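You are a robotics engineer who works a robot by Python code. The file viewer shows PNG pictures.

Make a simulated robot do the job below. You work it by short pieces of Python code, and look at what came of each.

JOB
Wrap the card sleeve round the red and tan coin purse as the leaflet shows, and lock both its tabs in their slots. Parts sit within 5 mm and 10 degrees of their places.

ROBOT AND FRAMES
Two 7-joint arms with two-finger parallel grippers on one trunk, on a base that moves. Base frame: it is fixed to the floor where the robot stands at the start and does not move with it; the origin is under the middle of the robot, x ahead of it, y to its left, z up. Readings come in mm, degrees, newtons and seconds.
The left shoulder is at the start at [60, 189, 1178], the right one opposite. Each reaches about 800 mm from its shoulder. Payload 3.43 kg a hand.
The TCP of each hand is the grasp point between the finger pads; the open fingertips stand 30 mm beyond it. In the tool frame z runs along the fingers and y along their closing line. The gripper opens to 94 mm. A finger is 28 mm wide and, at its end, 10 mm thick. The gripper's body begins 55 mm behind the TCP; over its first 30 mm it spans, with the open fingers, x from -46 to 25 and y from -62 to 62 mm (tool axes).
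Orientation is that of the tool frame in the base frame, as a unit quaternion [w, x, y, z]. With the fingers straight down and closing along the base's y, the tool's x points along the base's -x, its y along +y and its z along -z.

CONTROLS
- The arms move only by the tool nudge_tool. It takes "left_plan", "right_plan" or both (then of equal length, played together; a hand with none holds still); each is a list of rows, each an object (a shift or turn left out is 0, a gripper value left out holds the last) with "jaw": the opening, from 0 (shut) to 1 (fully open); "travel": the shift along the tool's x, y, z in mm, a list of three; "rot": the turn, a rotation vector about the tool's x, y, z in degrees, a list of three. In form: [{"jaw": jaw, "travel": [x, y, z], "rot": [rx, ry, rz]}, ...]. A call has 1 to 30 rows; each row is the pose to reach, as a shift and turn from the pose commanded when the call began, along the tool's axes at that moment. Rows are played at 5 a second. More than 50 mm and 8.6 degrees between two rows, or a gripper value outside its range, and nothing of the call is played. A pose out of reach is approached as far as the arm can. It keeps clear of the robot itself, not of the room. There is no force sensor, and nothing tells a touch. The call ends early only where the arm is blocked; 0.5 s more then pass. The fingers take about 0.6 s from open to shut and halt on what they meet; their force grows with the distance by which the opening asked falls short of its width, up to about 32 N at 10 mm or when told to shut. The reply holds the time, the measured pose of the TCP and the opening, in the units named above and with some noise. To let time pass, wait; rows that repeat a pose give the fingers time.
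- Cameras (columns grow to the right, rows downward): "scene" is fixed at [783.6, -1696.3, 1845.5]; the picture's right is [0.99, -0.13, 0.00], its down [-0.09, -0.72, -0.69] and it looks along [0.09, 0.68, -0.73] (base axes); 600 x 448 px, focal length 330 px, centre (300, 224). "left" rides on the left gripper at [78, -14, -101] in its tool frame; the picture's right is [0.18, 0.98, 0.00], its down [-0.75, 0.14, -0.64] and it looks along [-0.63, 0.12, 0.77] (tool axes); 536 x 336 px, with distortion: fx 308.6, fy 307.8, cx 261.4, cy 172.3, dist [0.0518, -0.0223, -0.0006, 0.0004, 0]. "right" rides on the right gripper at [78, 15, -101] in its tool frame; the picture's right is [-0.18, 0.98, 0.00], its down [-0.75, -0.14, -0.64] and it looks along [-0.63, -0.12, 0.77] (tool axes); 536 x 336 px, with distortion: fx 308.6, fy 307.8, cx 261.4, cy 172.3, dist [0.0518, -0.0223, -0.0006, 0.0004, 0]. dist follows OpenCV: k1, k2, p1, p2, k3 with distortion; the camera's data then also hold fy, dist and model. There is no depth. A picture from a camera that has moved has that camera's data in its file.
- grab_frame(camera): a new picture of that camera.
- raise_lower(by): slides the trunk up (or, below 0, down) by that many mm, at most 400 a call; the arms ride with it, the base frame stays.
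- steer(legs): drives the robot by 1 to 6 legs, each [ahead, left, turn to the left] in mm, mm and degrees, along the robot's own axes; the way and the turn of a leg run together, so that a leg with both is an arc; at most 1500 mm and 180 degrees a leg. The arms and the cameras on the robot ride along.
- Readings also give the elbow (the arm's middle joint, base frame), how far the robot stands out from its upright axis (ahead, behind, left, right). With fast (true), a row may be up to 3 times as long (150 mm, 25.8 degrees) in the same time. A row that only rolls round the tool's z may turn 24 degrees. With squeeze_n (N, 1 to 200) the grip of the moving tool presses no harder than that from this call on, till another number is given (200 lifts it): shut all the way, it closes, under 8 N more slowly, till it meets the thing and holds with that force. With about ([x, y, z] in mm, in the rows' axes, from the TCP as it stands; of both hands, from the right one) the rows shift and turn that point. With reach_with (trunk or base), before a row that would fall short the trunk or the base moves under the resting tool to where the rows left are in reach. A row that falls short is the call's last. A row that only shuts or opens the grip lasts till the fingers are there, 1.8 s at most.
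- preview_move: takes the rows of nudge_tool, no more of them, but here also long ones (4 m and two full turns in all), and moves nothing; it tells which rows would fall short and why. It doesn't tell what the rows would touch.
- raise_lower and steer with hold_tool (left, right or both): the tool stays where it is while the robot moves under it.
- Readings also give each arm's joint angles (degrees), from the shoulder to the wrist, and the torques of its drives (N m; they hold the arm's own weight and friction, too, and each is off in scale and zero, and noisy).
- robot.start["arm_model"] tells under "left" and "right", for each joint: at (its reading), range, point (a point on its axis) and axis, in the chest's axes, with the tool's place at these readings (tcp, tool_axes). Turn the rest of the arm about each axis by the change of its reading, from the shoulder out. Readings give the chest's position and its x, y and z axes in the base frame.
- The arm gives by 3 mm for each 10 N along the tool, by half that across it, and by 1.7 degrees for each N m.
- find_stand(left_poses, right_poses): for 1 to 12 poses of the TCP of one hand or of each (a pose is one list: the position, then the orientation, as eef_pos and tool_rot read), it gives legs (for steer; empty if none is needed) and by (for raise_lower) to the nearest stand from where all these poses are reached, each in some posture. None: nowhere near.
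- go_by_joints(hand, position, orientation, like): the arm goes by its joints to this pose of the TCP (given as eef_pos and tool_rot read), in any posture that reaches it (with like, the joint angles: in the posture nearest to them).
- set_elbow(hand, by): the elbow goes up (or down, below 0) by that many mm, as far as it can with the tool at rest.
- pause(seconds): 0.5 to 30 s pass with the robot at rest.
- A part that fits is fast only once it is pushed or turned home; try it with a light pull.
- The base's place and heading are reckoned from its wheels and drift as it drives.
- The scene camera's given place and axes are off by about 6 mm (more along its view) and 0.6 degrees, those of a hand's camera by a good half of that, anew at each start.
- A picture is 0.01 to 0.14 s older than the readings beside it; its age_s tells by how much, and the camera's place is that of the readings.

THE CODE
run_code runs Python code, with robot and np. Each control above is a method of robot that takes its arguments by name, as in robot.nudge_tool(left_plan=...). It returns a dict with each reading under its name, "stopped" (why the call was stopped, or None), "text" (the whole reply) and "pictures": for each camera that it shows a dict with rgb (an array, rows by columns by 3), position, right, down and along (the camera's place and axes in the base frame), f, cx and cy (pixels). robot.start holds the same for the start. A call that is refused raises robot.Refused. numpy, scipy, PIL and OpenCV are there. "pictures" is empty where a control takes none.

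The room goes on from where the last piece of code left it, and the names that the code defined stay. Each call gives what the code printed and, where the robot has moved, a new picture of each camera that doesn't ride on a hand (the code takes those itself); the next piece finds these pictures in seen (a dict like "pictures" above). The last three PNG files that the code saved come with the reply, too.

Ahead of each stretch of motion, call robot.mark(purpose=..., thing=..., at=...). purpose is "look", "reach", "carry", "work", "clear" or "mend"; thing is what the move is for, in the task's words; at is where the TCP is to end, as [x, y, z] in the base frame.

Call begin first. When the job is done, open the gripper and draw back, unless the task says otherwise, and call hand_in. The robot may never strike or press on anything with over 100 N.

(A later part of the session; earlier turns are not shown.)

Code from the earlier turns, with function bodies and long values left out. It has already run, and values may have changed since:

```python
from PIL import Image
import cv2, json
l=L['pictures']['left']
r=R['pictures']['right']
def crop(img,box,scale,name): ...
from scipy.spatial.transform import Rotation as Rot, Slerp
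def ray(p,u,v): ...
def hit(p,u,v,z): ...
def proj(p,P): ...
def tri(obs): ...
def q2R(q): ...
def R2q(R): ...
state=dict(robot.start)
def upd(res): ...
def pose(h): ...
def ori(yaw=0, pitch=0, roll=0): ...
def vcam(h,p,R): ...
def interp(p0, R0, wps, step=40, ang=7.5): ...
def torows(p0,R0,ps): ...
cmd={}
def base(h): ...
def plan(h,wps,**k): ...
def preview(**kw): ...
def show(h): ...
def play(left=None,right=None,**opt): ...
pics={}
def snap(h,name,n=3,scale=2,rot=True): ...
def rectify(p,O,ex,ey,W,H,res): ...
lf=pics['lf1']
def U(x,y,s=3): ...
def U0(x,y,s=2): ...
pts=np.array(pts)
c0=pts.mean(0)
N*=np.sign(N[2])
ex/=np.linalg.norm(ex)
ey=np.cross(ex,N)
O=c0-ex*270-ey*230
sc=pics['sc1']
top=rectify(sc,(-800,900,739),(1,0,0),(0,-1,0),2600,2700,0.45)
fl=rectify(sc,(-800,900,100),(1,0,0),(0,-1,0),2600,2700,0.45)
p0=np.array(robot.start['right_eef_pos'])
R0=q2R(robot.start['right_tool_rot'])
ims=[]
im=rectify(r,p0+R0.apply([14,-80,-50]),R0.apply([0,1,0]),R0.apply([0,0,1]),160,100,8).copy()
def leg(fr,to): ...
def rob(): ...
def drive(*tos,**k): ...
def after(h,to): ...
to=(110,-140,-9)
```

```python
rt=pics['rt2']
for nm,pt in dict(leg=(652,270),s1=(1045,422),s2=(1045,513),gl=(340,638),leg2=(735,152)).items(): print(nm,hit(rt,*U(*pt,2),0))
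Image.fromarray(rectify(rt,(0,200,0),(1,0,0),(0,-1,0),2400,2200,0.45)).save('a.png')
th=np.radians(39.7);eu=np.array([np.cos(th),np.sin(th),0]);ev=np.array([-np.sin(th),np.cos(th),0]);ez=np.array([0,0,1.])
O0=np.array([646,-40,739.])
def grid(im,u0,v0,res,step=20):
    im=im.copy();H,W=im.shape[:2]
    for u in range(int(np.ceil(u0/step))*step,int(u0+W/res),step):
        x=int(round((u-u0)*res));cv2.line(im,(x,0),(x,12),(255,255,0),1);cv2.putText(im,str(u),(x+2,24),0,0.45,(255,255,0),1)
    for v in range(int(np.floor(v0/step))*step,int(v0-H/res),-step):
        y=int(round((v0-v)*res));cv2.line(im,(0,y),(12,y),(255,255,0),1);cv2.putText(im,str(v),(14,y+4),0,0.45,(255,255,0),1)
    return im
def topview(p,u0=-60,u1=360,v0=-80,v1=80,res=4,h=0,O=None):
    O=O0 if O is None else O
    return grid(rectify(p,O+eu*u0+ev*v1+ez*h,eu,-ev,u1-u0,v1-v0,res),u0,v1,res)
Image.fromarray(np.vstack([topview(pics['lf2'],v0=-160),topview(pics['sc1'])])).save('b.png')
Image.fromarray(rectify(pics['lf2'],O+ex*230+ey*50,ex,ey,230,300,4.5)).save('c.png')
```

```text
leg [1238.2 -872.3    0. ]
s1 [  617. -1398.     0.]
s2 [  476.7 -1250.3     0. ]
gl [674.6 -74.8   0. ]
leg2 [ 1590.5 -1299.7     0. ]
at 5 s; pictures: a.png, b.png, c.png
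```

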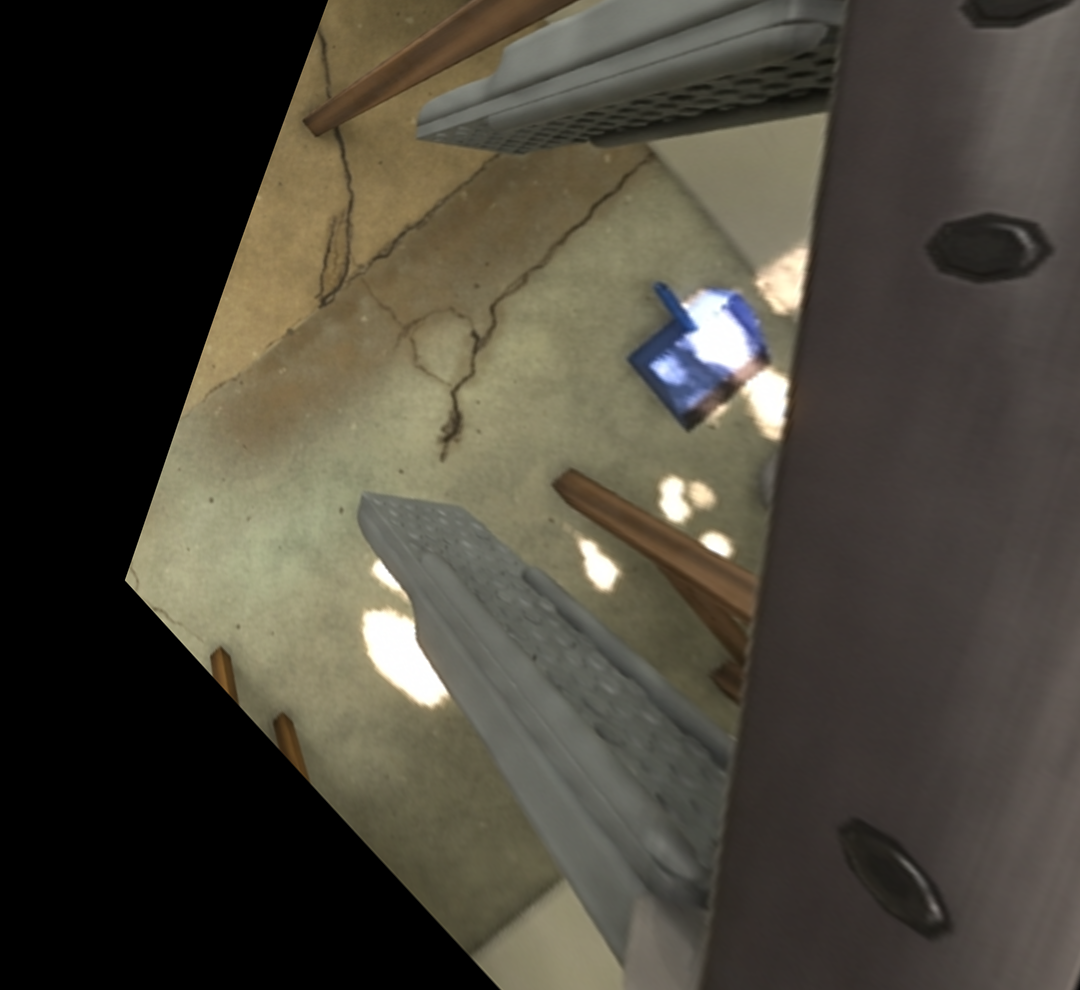

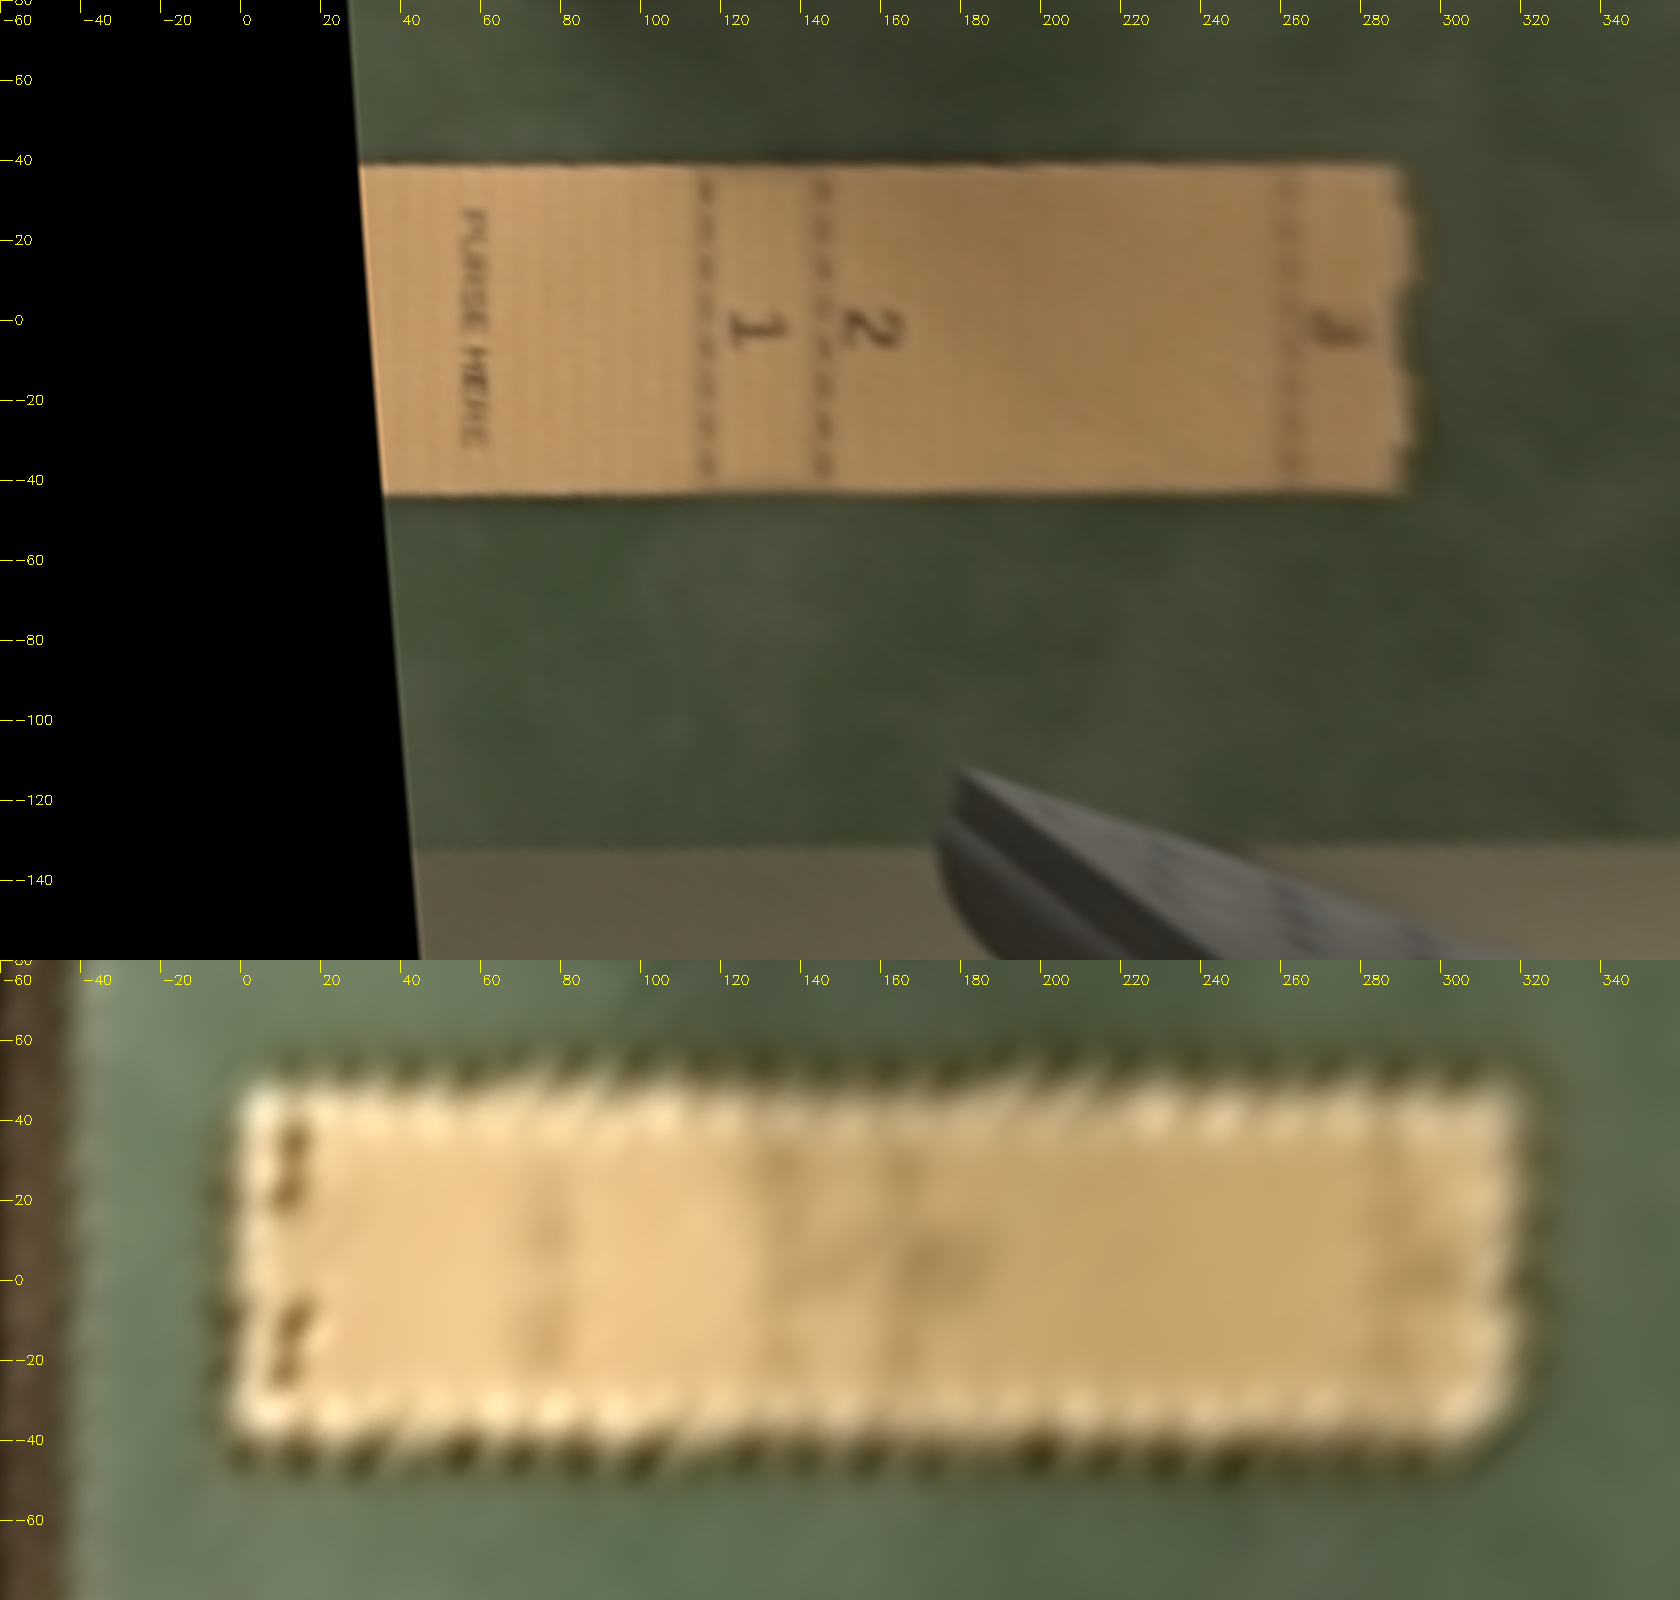

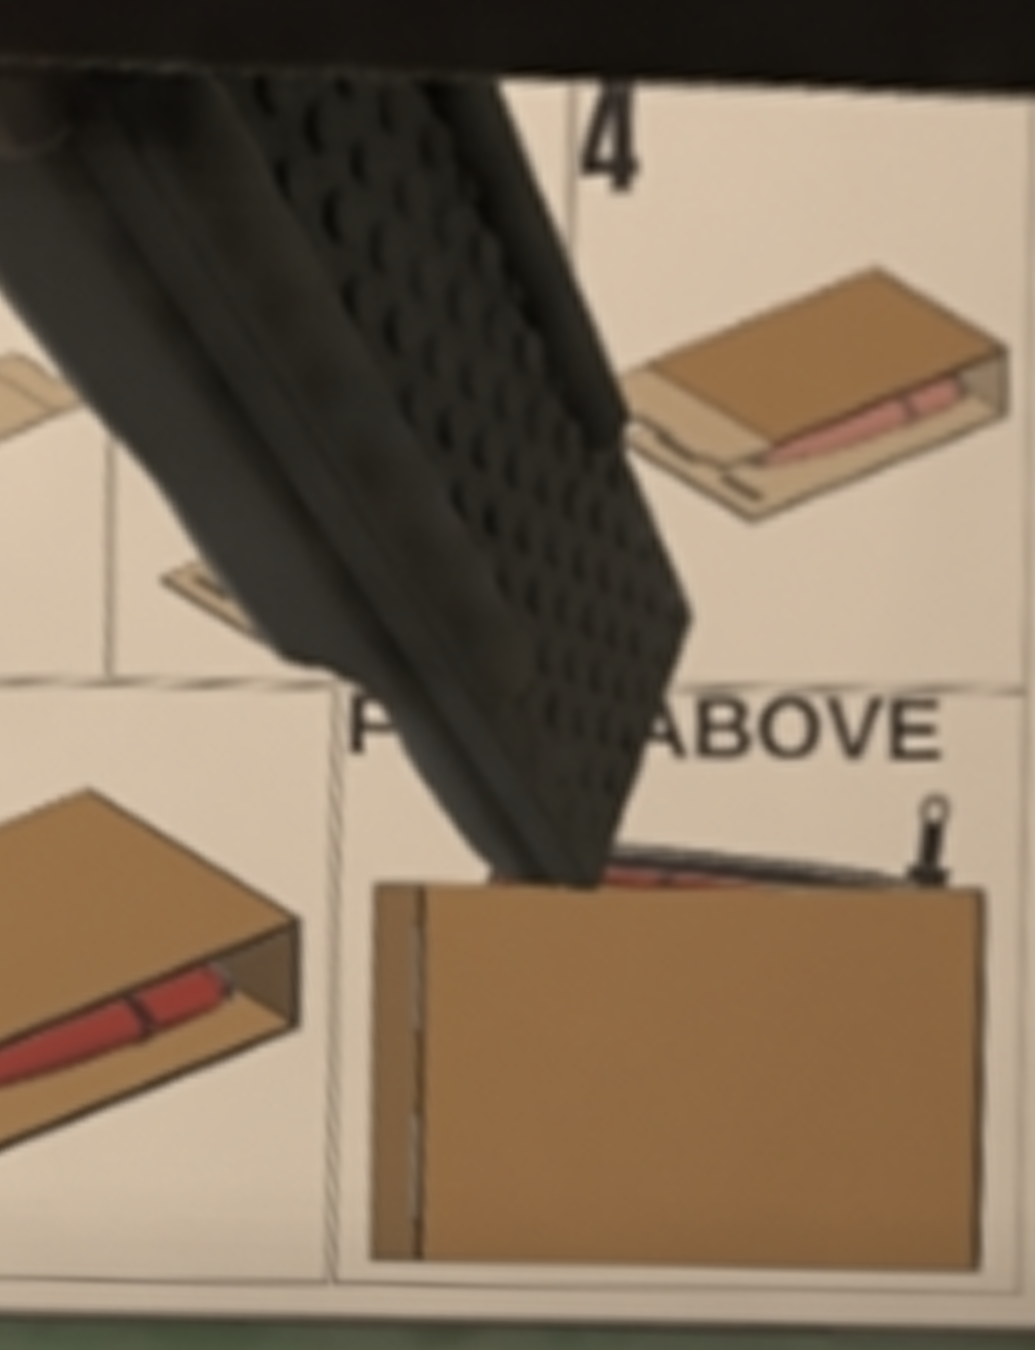

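```python
AM=robot.start['arm_model']
def fk(h,q):
    m=AM[h];R=np.eye(3);t=np.zeros(3);pts=[];axs=[]
    for i in range(7):
        a=np.array(m['axis'][i]);a=a/np.linalg.norm(a);p=np.array(m['point'][i])
        pts.append(R@p+t);axs.append(R@a)
        Ri=Rot.from_rotvec(a*np.radians(q[i]-m['at'][i])).as_matrix()
        t=t+R@(p-Ri@p);R=R@Ri
    T=np.array(m['tool_axes']).T
    return R@np.array(m['tcp'])+t,R@T,np.array(pts),np.array(axs)
def ik(h,p,Rm,q0,it=60):
    q=np.array(q0,float);rg=np.array(AM[h]['range']);mid=rg.mean(1);hw=(rg[:,1]-rg[:,0])/2
    for k in range(it):
        t,R,pts,axs=fk(h,q)
        e=np.r_[(p-t)/300,Rot.from_matrix(Rm@R.T).as_rotvec()]
        J=np.vstack([np.cross(axs,t-pts).T/300,axs.T])
        Jp=J.T@np.linalg.inv(J@J.T+1e-4*np.eye(6))
        g=-((q-mid)/hw)**5*0.15
        dq=Jp@e+(np.eye(7)-Jp@J)@g*(k<it-5)
        dq*=min(1,0.3/np.abs(dq).max()) if np.abs(dq).max()>0 else 1
        q=q+np.degrees(dq)
        if k>12 and np.linalg.norm(e)<1e-4 and np.abs(dq).max()<1e-3: break
    return q,np.linalg.norm(e)*300
def W(u,v,h): return O0+eu*u+ev*v+ez*h
def Rzx(z,x):
    z=np.array(z,float);z/=np.linalg.norm(z);x=np.array(x,float);x=x-z*(x@z);x/=np.linalg.norm(x)
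    return Rot.from_matrix(np.stack([x,np.cross(z,x),z],1))
def dirn(a): a=np.radians(a); return eu*np.cos(a)+ez*np.sin(a)
def flap_pose(a1,a2,a3,al=20,F1=130,Lw=30,Lt=118,s=14,vv=-36):
    c=W(F1,vv,0)+Lw*dirn(a1)+Lt*dirn(a1+a2);f=dirn(a1+a2+a3);tip=c+s*f
    al=np.radians(al);z=np.cos(al)*ev+np.sin(al)*f
    return tip-30*z,Rzx(z,-f)
def tochest(st,p,R,zc):
    Rz=Rot.from_euler('z',-st[2],degrees=True)
    return Rz.apply(p-np.array([st[0],st[1],zc])),(Rz*R).as_matrix()
def chain(h,st,poses,q0,zc=1178):
    qs=[];q=q0
    for p,R in poses:
        q,e=ik(h,*tochest(st,p,R,zc),q);qs.append(np.r_[q,e])
    return np.array(qs)
seqR=[]
for a in (0,30,60,85):
    z=dirn(a-90);seqR.append((W(130,0,0)+110*dirn(a)-30*z,Rzx(z,-dirn(a))))
pa,Ra=seqR[-1];pb,Rb=flap_pose(85,0,0)
seqR+= [x[:2] for x in interp(pa,Ra,[(pb,Rb)],step=100,ang=30)]
seqR+=[flap_pose(90,a,0) for a in(30,60)]+[flap_pose(90,70,a) for a in(20,50,80)]+[flap_pose(90,90,90)]
seqL=[]
for a in (0,30,60,85):
    z=dirn(a-90);seqL.append((W(70-a*0.75,0,0)-30*z+ez*10,Rzx(z,dirn(a))))
np.set_printoptions(precision=0,suppress=True,linewidth=160)
for (u,v,hd) in [(-380,-150,40),(-300,-380,70),(-200,-480,90),(-50,-560,110),(80,-580,130)]:
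    st=(*W(u,v,0)[:2],hd);print('stand',u,v,hd)
    print(chain('right',st,seqR,AM['right']['at'])[[0,3,6,8,10,11,12]])
    q0=np.array(AM['left']['at']);q0[6]=220-hd
    print(chain('left',st,seqL,q0)[[0,3]])
np.set_printoptions(precision=1,suppress=True)
```

```text
stand -380 -150 40
[[ -31.  102.  -10.   26.    0.   61.   31.   96.]
 [ -56.   75.   63.   10. -117.   68.  151.    0.]
 [ -16.   82.   56.   16. -228.   86.  208.    0.]
 [ -11.  104.   35.    0. -258.  103.  190.    0.]
 [ -11.  101.   14.   43. -278.   93.  111.    0.]
 [ -11.  101.   -5.   71. -278.   82.   75.    0.]
 [ -12.   95.   -6.   84. -270.   73.   38.    0.]]
[[  -6.   63.   17.   87.    0.   12.  185.    0.]
 [ -23.   83.   85.   31.   23. -102.  187.    0.]]
stand -300 -380 70
[[ -22.  103.  -10.   26.    0.   61.   52.   89.]
 [ -53.  125.  -15.   14.  -90.   81.  124.   13.]
 [ -24.  180.  -43.  -30. -201.   33.  209.    0.]
 [ -15.  175.  -39.  -23. -239.   67.  205.    0.]
 [ -17.  178.  -41.  -25. -259.   65.  155.    0.]
 [ -18.  183.  -47.  -30. -272.   58.  139.    0.]
 [ -21.  186.  -45.  -42. -285.   48.  125.    0.]]
[[ -6.  71.  12.  73.   0.  25. 156.   0.]
 [ 28.  83.  83.   9. 121.  82.   5.   0.]]
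stand -200 -480 90
[[ -15.  103.   -9.   26.   -0.   60.   65.   56.]
 [ -48.  108.   -6.   33.  -80.   92.  136.   49.]
 [ -28.   75.   82.   -2. -168.   78.  182.    0.]
 [ -18.   80.   79.   -3. -211.   87.  161.    0.]
 [ -21.   78.   74.   11. -220.   76.  102.    0.]
 [ -22.   66.   76.   24. -217.   69.   70.    0.]
 [ -27.   58.   79.   31. -205.   62.   37.    0.]]
[[-10.  78.   7.  62.   0.  33. 140.   0.]
 [ 25.  93.  54.  17. 102.  81.  16.   0.]]
stand -50 -560 110
[[ -10.  104.   -9.   26.   -0.   59.   81.   22.]
 [ -43.  120.  -14.   16.  -69.  110.  127.  121.]
 [ -35.  179.  -41.  -31. -125.   50.  134.    0.]
 [ -28.  186.  -42.  -34. -184.   37.  152.    0.]
 [ -31.  186.  -43.  -32. -203.   22.  112.    0.]
 [ -33.  192.  -55.  -31. -218.    8.   98.    0.]
 [ -37.  181.  -34.  -50. -213.  -12.   66.    0.]]
[[-12.  85.   2.  52.   0.  41. 122.   0.]
 [ 22. 126.  -9.  28.  85.  87.  34.  11.]]
stand 80 -580 130
[[  -3.   87.    2.   50.   -0.   41.   93.    0.]
 [ -35.  121.  -15.   14.  -58.  123.  134.  150.]
 [ -36.  176.  -40.  -29. -113.   68.  123.    0.]
 [ -32.  187.  -42.  -35. -148.   42.  117.    0.]
 [ -34.  184.  -41.  -33. -143.   25.   56.    0.]
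 [ -36.  186.  -45.  -37. -101.   19.  -13.    0.]
 [ -39.  184.  -47.  -38.  -72.   29.  -69.    0.]]
[[-19.  98.  -6.  34.   0.  54. 109.   0.]
 [ 13. 122. -10.  26.  75.  95.  40.  89.]]
at 5 s; pictures: none, as the robot has not moved
```

```python
def armgeo(h):
    _,_,pts,axs=fk(h,np.zeros(7));t,R,_,_=fk(h,np.zeros(7));return pts,axs,t,R
G={h:armgeo(h) for h in('left','right')}
for h in G: print(h,G[h][0].round(0).tolist(),G[h][1].round(2).tolist(),G[h][2],G[h][3].round(2).tolist())
```

```text
left [[58.0, 188.0, -99.0], [58.0, 188.0, 1.0], [58.0, 188.0, 159.0], [92.0, 188.0, 318.0], [57.0, 188.0, 405.0], [57.0, 188.0, 589.0], [57.0, 188.0, 659.0]] [[-0.0, -0.0, 1.0], [-0.0, 1.0, 0.0], [-0.0, 1.0, 0.0], [-0.0, 1.0, 0.0], [0.0, 0.0, -1.0], [-0.0, 1.0, 0.0], [0.0, 0.0, -1.0]] [ 56.3 188.1 793.6] [[1.0, -0.0, -0.0], [0.0, 1.0, -0.0], [0.0, 0.0, 1.0]]
right [[58.0, -189.0, -100.0], [58.0, -189.0, 0.0], [57.0, -189.0, 159.0], [92.0, -189.0, 318.0], [57.0, -189.0, 405.0], [57.0, -190.0, 588.0], [57.0, -190.0, 658.0]] [[0.0, 0.0, -1.0], [-0.0, 1.0, 0.0], [-0.0, 1.0, 0.0], [-0.0, 1.0, 0.0], [-0.0, -0.0, 1.0], [-0.0, 1.0, 0.0], [-0.0, -0.0, 1.0]] [  56.2 -189.6  793.5] [[1.0, -0.0, -0.0], [0.0, 1.0, -0.0], [0.0, 0.0, 1.0]]
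at 5 s; pictures: none, as the robot has not moved
```

```python
RG=np.array(AM['left']['range'])
PH=np.radians(np.arange(40,215,3.0))
def sols(h,p,Rm):
    sg=1 if h=='left' else -1
    w=p-205*Rm[:,2]-np.array([57.8,189*sg,0]);a=np.arctan2(w[1],w[0]);r_=np.hypot(w[0],w[1])
    ex_=r_-(-35*np.cos(PH)+270.5*np.sin(PH));ez_=w[2]-(35*np.sin(PH)+270.5*np.cos(PH))
    L1,L2,off=159,162.7,np.arctan2(34.5,159)
    c=(ex_**2+ez_**2-L1**2-L2**2)/(2*L1*L2);ok=np.abs(c)<1
    b=np.arccos(c.clip(-1,1));q2=np.arctan2(ex_,ez_)-np.arctan2(L2*np.sin(b),L1+L2*np.cos(b));q3=b-off;q4=PH-q2-q3
    M=(Rot.from_euler('y',-PH[:,None])*Rot.from_euler('z',-a)).as_matrix()@Rm
    out=[]
    for br in(1,-1):
        q6=br*np.arccos(M[:,2,2].clip(-1,1));q5=np.arctan2(br*M[:,1,2],br*M[:,0,2]);q7=np.arctan2(br*M[:,2,1],-br*M[:,2,0])
        Q=np.degrees(np.stack([np.full_like(q2,a*sg),q2,q3,q4,-sg*q5,q6,-sg*q7],1));out.append(Q[ok])
    Q=np.vstack(out);mg=np.minimum(Q-RG[:,0],RG[:,1]-Q).min(1)
    return Q[mg>0],mg[mg>0]
def dp(h,st,poses,zc=1178,maxd=35,q0=None):
    prev=None;hist=[]
    for i,(p,R) in enumerate(poses):
        Q,m=sols(h,*tochest(st,p,R,zc))
        if len(Q)==0: return -i-1,None
        if prev is None:
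            sc_=m.copy();bk=None
            if q0 is not None: sc_=np.where(np.abs(Q-q0).max(1)<60,sc_,-1)
        else:
            D=np.abs(Q[:,None]-prev[0][None]).max(2);V=np.where(D<maxd,prev[1][None]-D*1e-3,-1);bk=V.argmax(1);sc_=np.minimum(V.max(1),m)
        if sc_.max()<0: return -i-1,None
        prev=(Q,sc_);hist.append((Q,bk))
    j=prev[1].argmax();best=prev[1][j];path=[]
    for Q,bk in hist[::-1]:
        path.append(Q[j]);j=bk[j] if bk is not None else 0
    return best,np.array(path[::-1])
Q,m=sols('left',*tochest((0,0,0),np.array([520.6,257,919]),ori(),1178));print(Q[np.abs(Q-AM['left']['at']).max(1).argmin()])
def dense(seq): 
    return [seq[0]]+[x[:2] for x in interp(*seq[0],seq[1:],step=40,ang=8)]
dR=dense(seqR);dL=dense(seqL);print(len(dR),len(dL))
res_=[]
for hd in(25,40,55,70,85,100,115,130):
    for u in range(-500,200,50):
        for v in range(-650,101,50):
            # keep the base off the corner leg and table
            if np.hypot(max(-45-u,0),max(-135-v,0))<300: continue
            st=(*W(u,v,0)[:2],hd)
            for zc in(1000,1100,1178):
                a,_=dp('right',st,dR[::2],zc,maxd=50)
                if a<=0: continue
                b,_=dp('left',st,dL,zc)
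                res_.append((min(a,b),a,b,u,v,hd,zc))
res_.sort(reverse=True)
for x in res_[:25]: print(np.round(x,0))
res_.sort(key=lambda x:-x[1])
for x in res_[:8]: print(np.round(x,0))
```

```text
[ 8.4 56.5 -0.4 88.8 -0.  35.  -8.4]
50 13
[  -1.    4.   -1. -350.    0.   85. 1000.]
[  -1.    2.   -1. -400.  -50.   85. 1178.]
[  -1.    2.   -1. -400.  -50.  100. 1100.]
[  -1.    2.   -1. -400. -150.  130. 1100.]
[  -1.    2.   -1. -400. -100.  115. 1100.]
[  -1.    1.   -1. -400. -100.  115. 1178.]
[  -1.    1.   -1. -400.    0.   85. 1100.]
[  -1.    1.   -1. -450. -100.  100. 1178.]
[  -1.    1.   -1. -450. -150.  115. 1178.]
[  -1.    1.   -1. -400.  -50.  100. 1178.]
[  -1.    1.   -1. -400. -150.  130. 1178.]
[  -1.    0.   -1. -450. -200.  130. 1178.]
[  -1.    0.   -1. -400.    0.   85. 1178.]
[  -6.    2.   -6. -350.  -50.   85. 1178.]
[ -10.    4.  -10. -350.    0.   70. 1100.]
[ -10.    3.  -10. -350.    0.   70. 1178.]
[ -10.    2.  -10. -350.   50.   70. 1100.]
[ -10.    1.  -10. -350.   50.   55. 1100.]
[ -11.    1.  -11. -400.    0.   70. 1178.]
[ -11.    1.  -11. -350.   50.   70. 1178.]
[ -11.    1.  -11. -350.   50.   70. 1000.]
[ -10.    4.  -10. -350.    0.   70. 1100.]
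[  -1.    4.   -1. -350.    0.   85. 1000.]
[ -10.    3.  -10. -350.    0.   70. 1178.]
[  -1.    2.   -1. -400.  -50.   85. 1178.]
[  -1.    2.   -1. -400.  -50.  100. 1100.]
[  -1.    2.   -1. -400. -150.  130. 1100.]
[  -6.    2.   -6. -350.  -50.   85. 1178.]
[ -10.    2.  -10. -350.   50.   70. 1100.]
at 5 s; pictures: none, as the robot has not moved
```

```python
segA=dense(seqR[:4])[::2]
segB=dense([flap_pose(85,0,0)]+[flap_pose(90,a,0) for a in(30,60)]+[flap_pose(90,70,a) for a in(20,50,80)]+[flap_pose(90,90,90)])[::2]
def lhold(camup=True,beta=85):
    z=dirn(beta-90);return (W(5,10,15)-30*z,Rzx(z,ez if camup else -ez))
res_=[]
for hd in(10,25,40,55,70,85,100,115,130):
    for u in range(-600,200,50):
        for v in range(-700,101,50):
            if np.hypot(max(-45-u,0),max(-135-v,0))<290: continue
            st=(*W(u,v,0)[:2],hd)
            for zc in(900,1000,1100,1178):
                b,_=dp('right',st,segB,zc,maxd=50)
                if b<=0: continue
                a,_=dp('right',st,segA,zc,maxd=50)
                c,_=dp('left',st,[lhold()],zc)
                res_.append((a,b,c,u,v,hd,zc))
print(len(res_))
for key in (lambda x:-min(x[:3]),lambda x:-min(x[1:3]),lambda x:-min(x[:2]),lambda x:-x[1]):
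    res_.sort(key=key);print()
    for x in res_[:8]: print(np.round(x,0))
```

```text
1970

[  18.    4.    8. -350.    0.   70. 1100.]
[  18.    3.    4. -350.    0.   70. 1178.]
[   3.    2.    4. -350.   50.   85. 1100.]
[  15.    4.    2. -350.    0.   85. 1000.]
[  12.    4.    2. -350.    0.   85. 1100.]
[  10.    2.    4. -350.   50.   70. 1100.]
[  13.    2.    1. -400. -150.  130. 1100.]
[  12.    1.    3. -400.    0.   85. 1100.]

[  -1.   36.   36. -300. -650.   85.  900.]
[  -1.   35.   34. -450. -550.  100.  900.]
[  -1.   38.   34. -350. -600.   85.  900.]
[  -1.   32.   35. -400. -600.   85.  900.]
[  -1.   33.   32. -300. -600.   85.  900.]
[  -1.   32.   36. -250. -650.   85.  900.]
[  -1.   37.   31. -400. -600.  100.  900.]
[  -1.   31.   35. -400. -550.  100.  900.]

[  16.    5.   -1. -350.  -50.  100. 1000.]
[  18.    4.    8. -350.    0.   70. 1100.]
[  15.    4.    2. -350.    0.   85. 1000.]
[  17.    4.   -1. -350. -100.  115. 1000.]
[  12.    4.    1. -350.    0.   85. 1178.]
[  12.    4.    2. -350.    0.   85. 1100.]
[  18.    3.    4. -350.    0.   70. 1178.]
[  11.    3.   -1. -400. -100.  115. 1100.]

[  -1.   40.   12. -250. -500.   40.  900.]
[  -1.   39.   18. -250. -550.   55.  900.]
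[  -1.   38.   30. -400. -550.   85.  900.]
[  -1.   38.   34. -350. -600.   85.  900.]
[  -1.   38.    8. -250. -450.   25.  900.]
[  -1.   38.   -1. -450. -700.  130.  900.]
[  -1.   38.   -1. -200. -450.   10.  900.]
[  -1.   38.    6. -300. -450.   40.  900.]
at 5 s; pictures: none, as the robot has not moved
```

```python
def flap2(a1,a2,a3,al,lead,F1=128,Lw=30,Lt=118,s=14,vv=-32):
    c=W(F1,vv,0)+Lw*dirn(a1)+Lt*dirn(a1+a2);f=dirn(a1+a2+a3);tip=c+s*f
    al=np.radians(al);z=np.cos(al)*ev+np.sin(al)*f
    return tip-30*z,Rzx(z,f if lead else -f)
def foldseq(a0,al,lead):
    st_=[(a,0,0) for a in np.arange(a0,91,15)]+[(90,a,0) for a in(15,30,45,60)]+[(90,65,15),(90,70,30),(90,72,45),(90,75,60),(90,78,75),(90,84,84),(90,90,90)]
    return [flap2(*a,al,lead) for a in st_]
def epinch(r_,angs,cam):
    return [(W(128,0,0)+r_*dirn(a)-30*dirn(a-90),Rzx(dirn(a-90),cam*dirn(a))) for a in angs]
plans={'lead30':(foldseq(30,10,True),(0,15,30)),'trail60':(foldseq(60,22,False),(0,15,30,45,60))}
import time;t0=time.time()
allr={}
for nm,(sq,angs) in plans.items():
    res_=[]
    for hd in(55,70,85,100,115,130,145):
        for u in range(-450,260,50):
            for v in range(-700,-150,50):
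                if np.hypot(max(-10-u,0),max(-105-v,0))<330: continue
                st=(*W(u,v,0)[:2],hd)
                if dp('left',st,epinch(45,(0,),1),1000)[0]<=0 and dp('left',st,epinch(45,(0,),-1),1000)[0]<=0: continue
                for zc in(950,1050,1150):
                    b,_=dp('right',st,sq,zc,maxd=40)
                    if b<=0: continue
                    a=dp('left',st,epinch(45,angs,1),zc)[0];a2=dp('left',st,epinch(45,angs,-1),zc)[0]
                    c,_=dp('left',st,[lhold()],zc)
                    res_.append((max(a,a2),b,c,a,a2,u,v,hd,zc))
    res_.sort(key=lambda x:-min(x[:3]));print(nm,len(res_),time.time()-t0);allr[nm]=res_
    for x in res_[:12]: print(np.round(x,0))
```

```text
lead30 2 4.61051082611084
[   2.    4.   15.    2.    2. -200. -550.   55.  950.]
[   8.    1.    9.    8.    8. -200. -500.   55.  950.]
trail60 63 12.891425371170044
[   6.   15.    6.    6.    6. -250. -500.   55. 1050.]
[  11.    5.    5.   -1.   11. -350. -250.   55. 1050.]
[  14.    5.    5.   -1.   14. -350. -250.   55. 1150.]
[   5.   14.    8.    5.    5. -250. -450.   55.  950.]
[   3.    8.    8.    3.    3. -200. -450.   55.  950.]
[   3.   14.    9.    3.    3. -200. -500.   55.  950.]
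[   3.    8.    6.    3.    3. -200. -500.   55. 1050.]
[   6.    2.    7.    6.    6. -200. -500.   70. 1050.]
[   2.   22.    9.    2.    2. -250. -500.   55.  950.]
[   5.    2.    5.    5.    5. -200. -450.   70.  950.]
[   1.   20.   15.    1.    1. -200. -550.   55.  950.]
[   1.   12.   15.    1.    1. -200. -550.   55. 1050.]
at 5 s; pictures: none, as the robot has not moved
```

```python
def swing(ps,ang,dv=0,piv=(3,10)):
    Rz=Rot.from_euler('z',ang,degrees=True);c=W(piv[0],piv[1],0)
    return [(c+Rz.apply(p-c)+ev*dv,Rz*R) for p,R in ps]
sqR=swing(foldseq(0,25,False),-17,-20)
sqL=dense([(W(70,5,35),Rzx(-ez,eu)),(W(40,5,80),Rzx(dirn(-60),eu)),lhold(),swing([lhold()],-17,-20)[0]])
res_=[]
for hd in(40,55,70,85,100,115,130):
    for u in range(-450,160,50):
        for v in range(-750,-200,50):
            if np.hypot(max(-10-u,0),max(-105-v,0))<330: continue
            st=(*W(u,v,0)[:2],hd)
            if dp('left',st,sqL[:1],1000)[0]<=0: continue
            for zc in(950,1020,1100,1178):
                b,_=dp('right',st,sqR,zc,maxd=40)
                if b<=0: continue
                a=dp('left',st,sqL,zc)[0];a0=dp('left',st,sqL[:1],zc)[0];c=dp('left',st,sqL[-4:],zc)[0]
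                res_.append((a,b,a0,c,u,v,hd,zc))
print(len(res_))
for key in(lambda x:-min(x[:2]),lambda x:-min(x[1:4])):
    res_.sort(key=key);print()
    for x in res_[:10]: print(np.round(x,0))
x=res_[0];st=(*W(x[4],x[5],0)[:2],x[6])
print(dp('right',st,sqR,x[7],maxd=40)[1].round(0));print(dp('left',st,sqL[:1],x[7])[1]);print(dp('left',st,sqL[-4:],x[7])[1])
```

```text
69

[  -1.   17.   -1.   -1. -450. -350.   55.  950.]
[  -1.   16.   -1.    1. -450. -300.   55.  950.]
[  -1.   17.   -1.    7. -400. -450.   55.  950.]
[  -1.   11.   -1.   11. -350. -500.   55.  950.]
[  -1.    6.   -1.   17. -200. -650.   55.  950.]
[  -1.    4.   -1.   -4. -400. -300.   70.  950.]
[  -4.    4.   10.   17. -350. -300.   40. 1100.]
[  -4.    0.    2.    9. -350. -250.   40. 1100.]
[  -4.    0.   20.   17. -300. -350.   40. 1100.]
[  -5.    7.    1.    6. -400. -250.   40. 1100.]

[ -10.   15.   14.   13. -400. -350.   40. 1020.]
[  -9.   11.   17.   14. -350. -350.   40.  950.]
[ -10.   19.   14.   11. -400. -350.   40.  950.]
[  -6.    9.   10.   17. -350. -300.   40.  950.]
[  -9.   11.   14.    9. -300. -500.   40.  950.]
[  -9.   10.   23.    8. -350. -400.   40. 1020.]
[  -9.   10.    8.   17. -300. -550.   40.  950.]
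[  -9.   20.    8.   10. -350. -500.   40.  950.]
[  -7.   12.    8.   11. -400. -300.   40. 1020.]
[ -10.   15.    8.   11. -400. -300.   40.  950.]
[[ -27.   98.    8.   33.  -27.  -52.  107.]
 [ -27.   94.    6.   42.  -25.  -61.   91.]
 [ -27.   85.   19.   38.  -25.  -67.   78.]
 [ -28.   78.   29.   35.  -26.  -73.   64.]
 [ -29.   73.   30.   41.  -28.  -81.   49.]
 [ -31.   67.   40.   38.  -32.  -85.   36.]
 [ -32.   63.   48.   34.  -36.  -87.   22.]
 [ -33.   61.   52.   32.  -42.  -89.    8.]
 [ -34.   61.   55.   30.  -47.  -88.   -6.]
 [ -34.   62.   51.   36.  -53.  -89.  -22.]
 [ -35.   62.   52.   33.  -58.  -85.  -35.]
 [ -34.   61.   43.   47.  -64.  -81.  -55.]
 [ -35.   54.   52.   42.  -68.  -72.  -69.]
 [ -36.   51.   46.   53.  -68.  -66.  -88.]
 [ -38.   42.   59.   46.  -67.  -56. -101.]
 [ -40.   37.   66.   46.  -61.  -48. -121.]
 [ -43.   36.   65.   50.  -49.  -44. -143.]
 [ -45.   33.   78.   37.  -42.  -38. -157.]]
[[ 21.6  29.6  47.4  61.9   0.   41.  158.1]]
[[  55.9   67.5   28.5  112.   -57.4 -100.5  156.6]
 [  58.    77.3    9.4  121.3  -64.5  -97.4  154.8]
 [  59.3   78.7    4.9  121.4  -70.6  -93.3  156.4]
 [  60.1   82.4   -3.7  123.3  -76.4  -90.   158.6]]
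at 5 s; pictures: none, as the robot has not moved
```

```python
Rv=Rzx(-ez,-eu)
lip=(W(-8,0,32),Rv)
for ang,dv in((-17,-20),(-21,0)):
    sqR=swing(foldseq(0,25,False),ang,dv)
    sqL=dense([(W(70,5,100),Rv),(W(70,5,33),Rv),(W(40,5,70),Rv),lip,swing([lip],ang,dv)[0],swing([(W(15,0,70),Rv)],ang,dv)[0]])
    res_=[]
    for hd in(25,40,55,70,85):
        for u in range(-450,0,40):
            for v in range(-700,-200,40):
                if np.hypot(max(-10-u,0),max(-105-v,0))<330: continue
                st=(*W(u,v,0)[:2],hd)
                if dp('left',st,sqL[:1],1000)[0]<=0: continue
                for zc in(950,1000,1050,1100):
                    b,_=dp('right',st,sqR,zc,maxd=40)
                    if b<=0: continue
                    a=dp('left',st,sqL,zc)[0]
                    res_.append((a,b,u,v,hd,zc))
    res_.sort(key=lambda x:-min(x[:2]));print(ang,dv)
    for x in res_[:10]: print(np.round(x,0))
    x=res_[0];st=(*W(x[2],x[3],0)[:2],x[4])
    print(dp('right',st,sqR,x[5],maxd=40)[1].round(0)[[0,6,11,-1]]);print(dp('left',st,sqL,x[5])[1][[0,-1]])
```

```text
-17 -20
[  20.   20. -370. -340.   25. 1000.]
[  20.   18. -410. -260.   25. 1000.]
[  20.   17. -410. -220.   25. 1000.]
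[  17.   19. -330. -420.   25. 1000.]
[  17.   16. -370. -220.   25.  950.]
[  23.   15. -370. -300.   25. 1000.]
[  29.   15. -370. -300.   25. 1050.]
[  23.   15. -330. -380.   25. 1000.]
[  23.   14. -370. -260.   25. 1000.]
[  17.   14. -290. -460.   25. 1000.]
[[ -41.  100.    5.   28.  -31.  -47.  112.]
 [ -46.   63.   43.   35.  -37.  -85.   24.]
 [ -48.   57.   54.   31.  -67.  -78.  -46.]
 [ -58.   32.   75.   38.  -48.  -37. -152.]]
[[ 42.5  26.   12.6 106.3  -0.   35.  -27.8]
 [ 42.9   9.5  36.8 107.7   0.   26.  -45.2]]
-21 0
[  20.   18. -410. -260.   25. 1000.]
[  17.   19. -370. -380.   25. 1000.]
[  17.   20. -410. -300.   25. 1000.]
[  20.   17. -370. -340.   25. 1000.]
[  20.   14. -410. -220.   25. 1000.]
[  26.   14. -410. -220.   25. 1050.]
[  14.   17. -370. -300.   25.  950.]
[  14.   14. -330. -380.   25.  950.]
[  23.   14. -370. -300.   25. 1000.]
[  17.   14. -330. -420.   25. 1000.]
[[ -33.   95.   11.   30.  -34.  -51.  113.]
 [ -38.   59.   51.   32.  -41.  -87.   26.]
 [ -40.   54.   61.   27.  -70.  -80.  -45.]
 [ -50.   28.   77.   43.  -50.  -41. -153.]]
[[ 29.1  33.1   1.  110.9  -0.   35.  -14.4]
 [ 30.3   8.5  41.3 101.2  -0.   29.  -36.6]]
at 5 s; pictures: none, as the robot has not moved
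```

```python
sc=snap('scene','sc2',n=10)
def zoom(img,box,s): 
    im=Image.fromarray(img).crop(box);return np.array(im.resize((im.width*s,im.height*s),Image.LANCZOS))
Image.fromarray(np.hstack([zoom(sc['rgb'],(325,305,375,355),14),zoom(sc['rgb'],(360,398,410,448),14)])).save('a.png')
Image.fromarray(np.hstack([zoom(sc['rgb'],(155,90,215,170),12),zoom(sc['rgb'],(240,325,305,405),12)])).save('b.png')
print(hit(sc,351,330,760))
```

```text
[ 1025.8 -1206.5   760. ]
at 5 s; pictures: sc2.png, a.png, b.png
```

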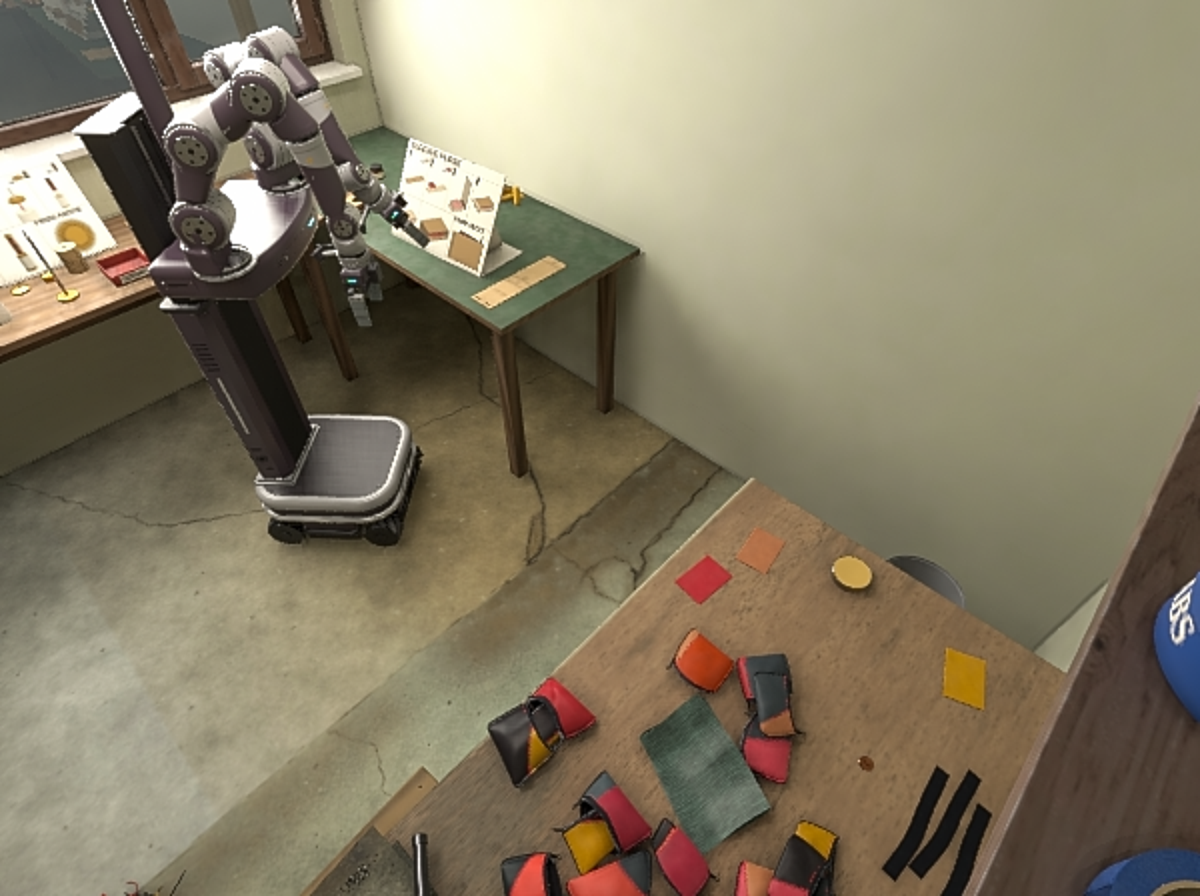

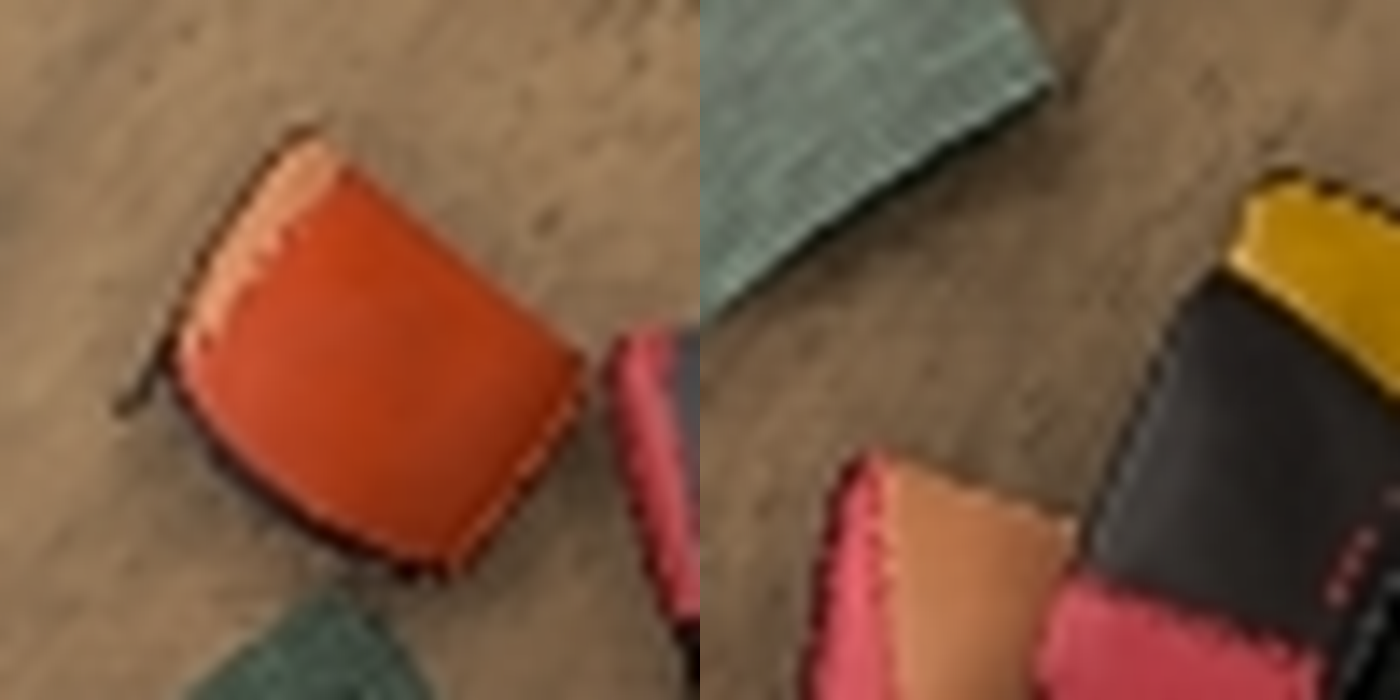

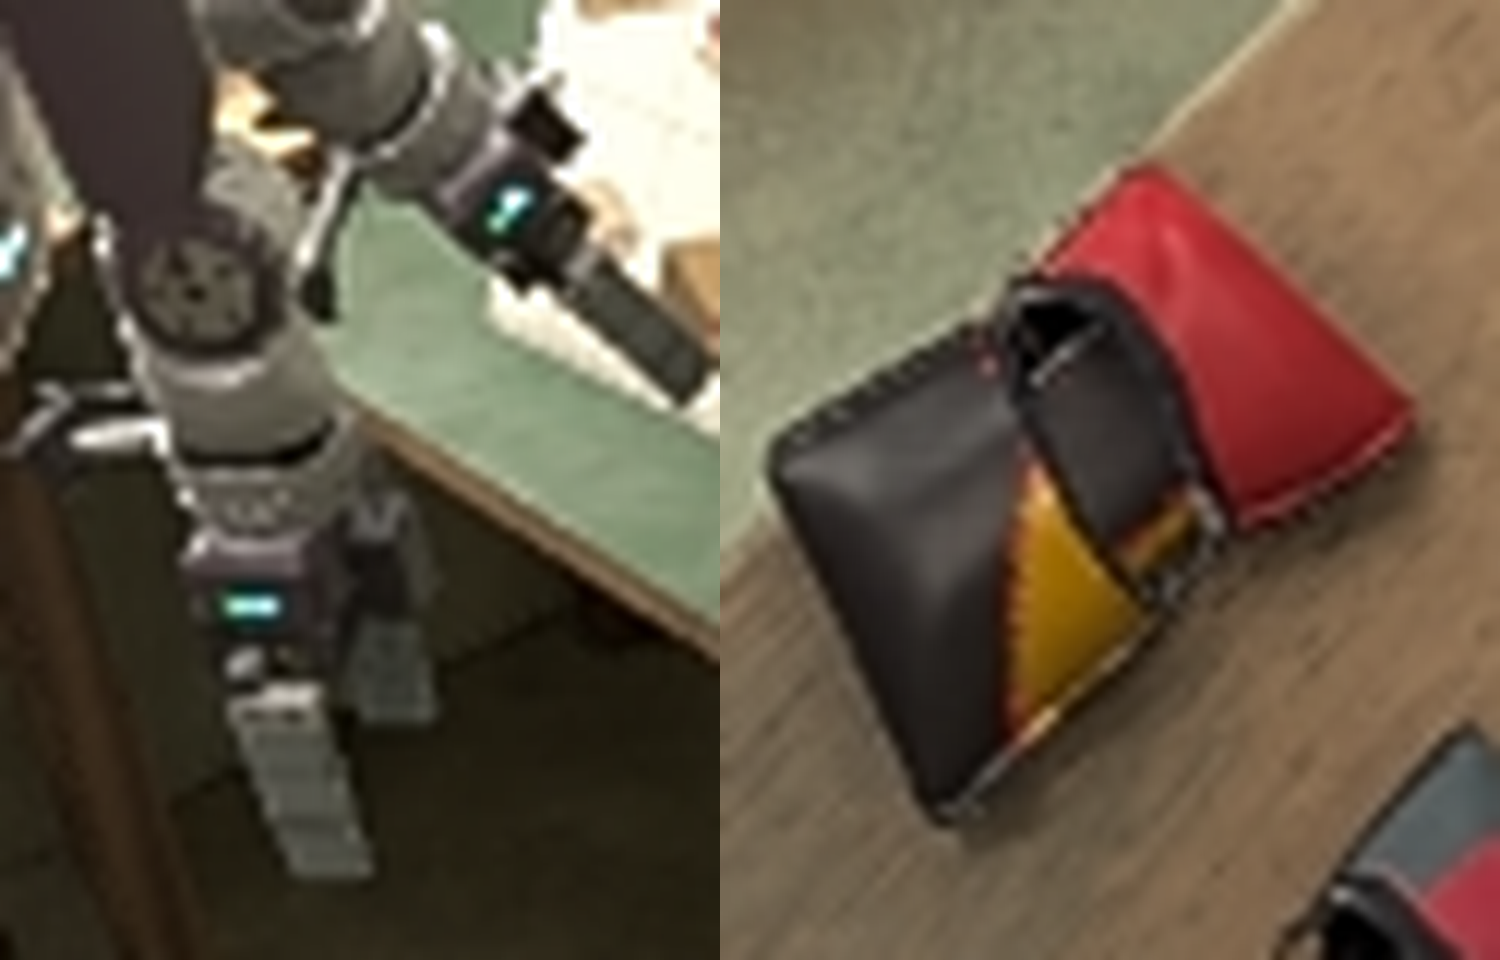

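```python
to=(600,-680,-92)
robot.mark(purpose='reach',thing='red and tan coin purse',at=after('left',to))
drive((330,-420,-50),to)
snap('left','lf3',n=5,scale=3);snap('right','rt3',n=3,scale=2);sc=snap('scene','sc3',n=5)
```

```text
legs [[336.19100649755717, -140.4440429584111, -41.4], [341.3292139328742, 174.52360871324348, -42.0]] -> [597.4, -673.0, -91.0] None [426.0, 250.0, 283.0, 266.0]
at 10 s; pictures: scene, lf3.png, rt3.png, sc3.png
```

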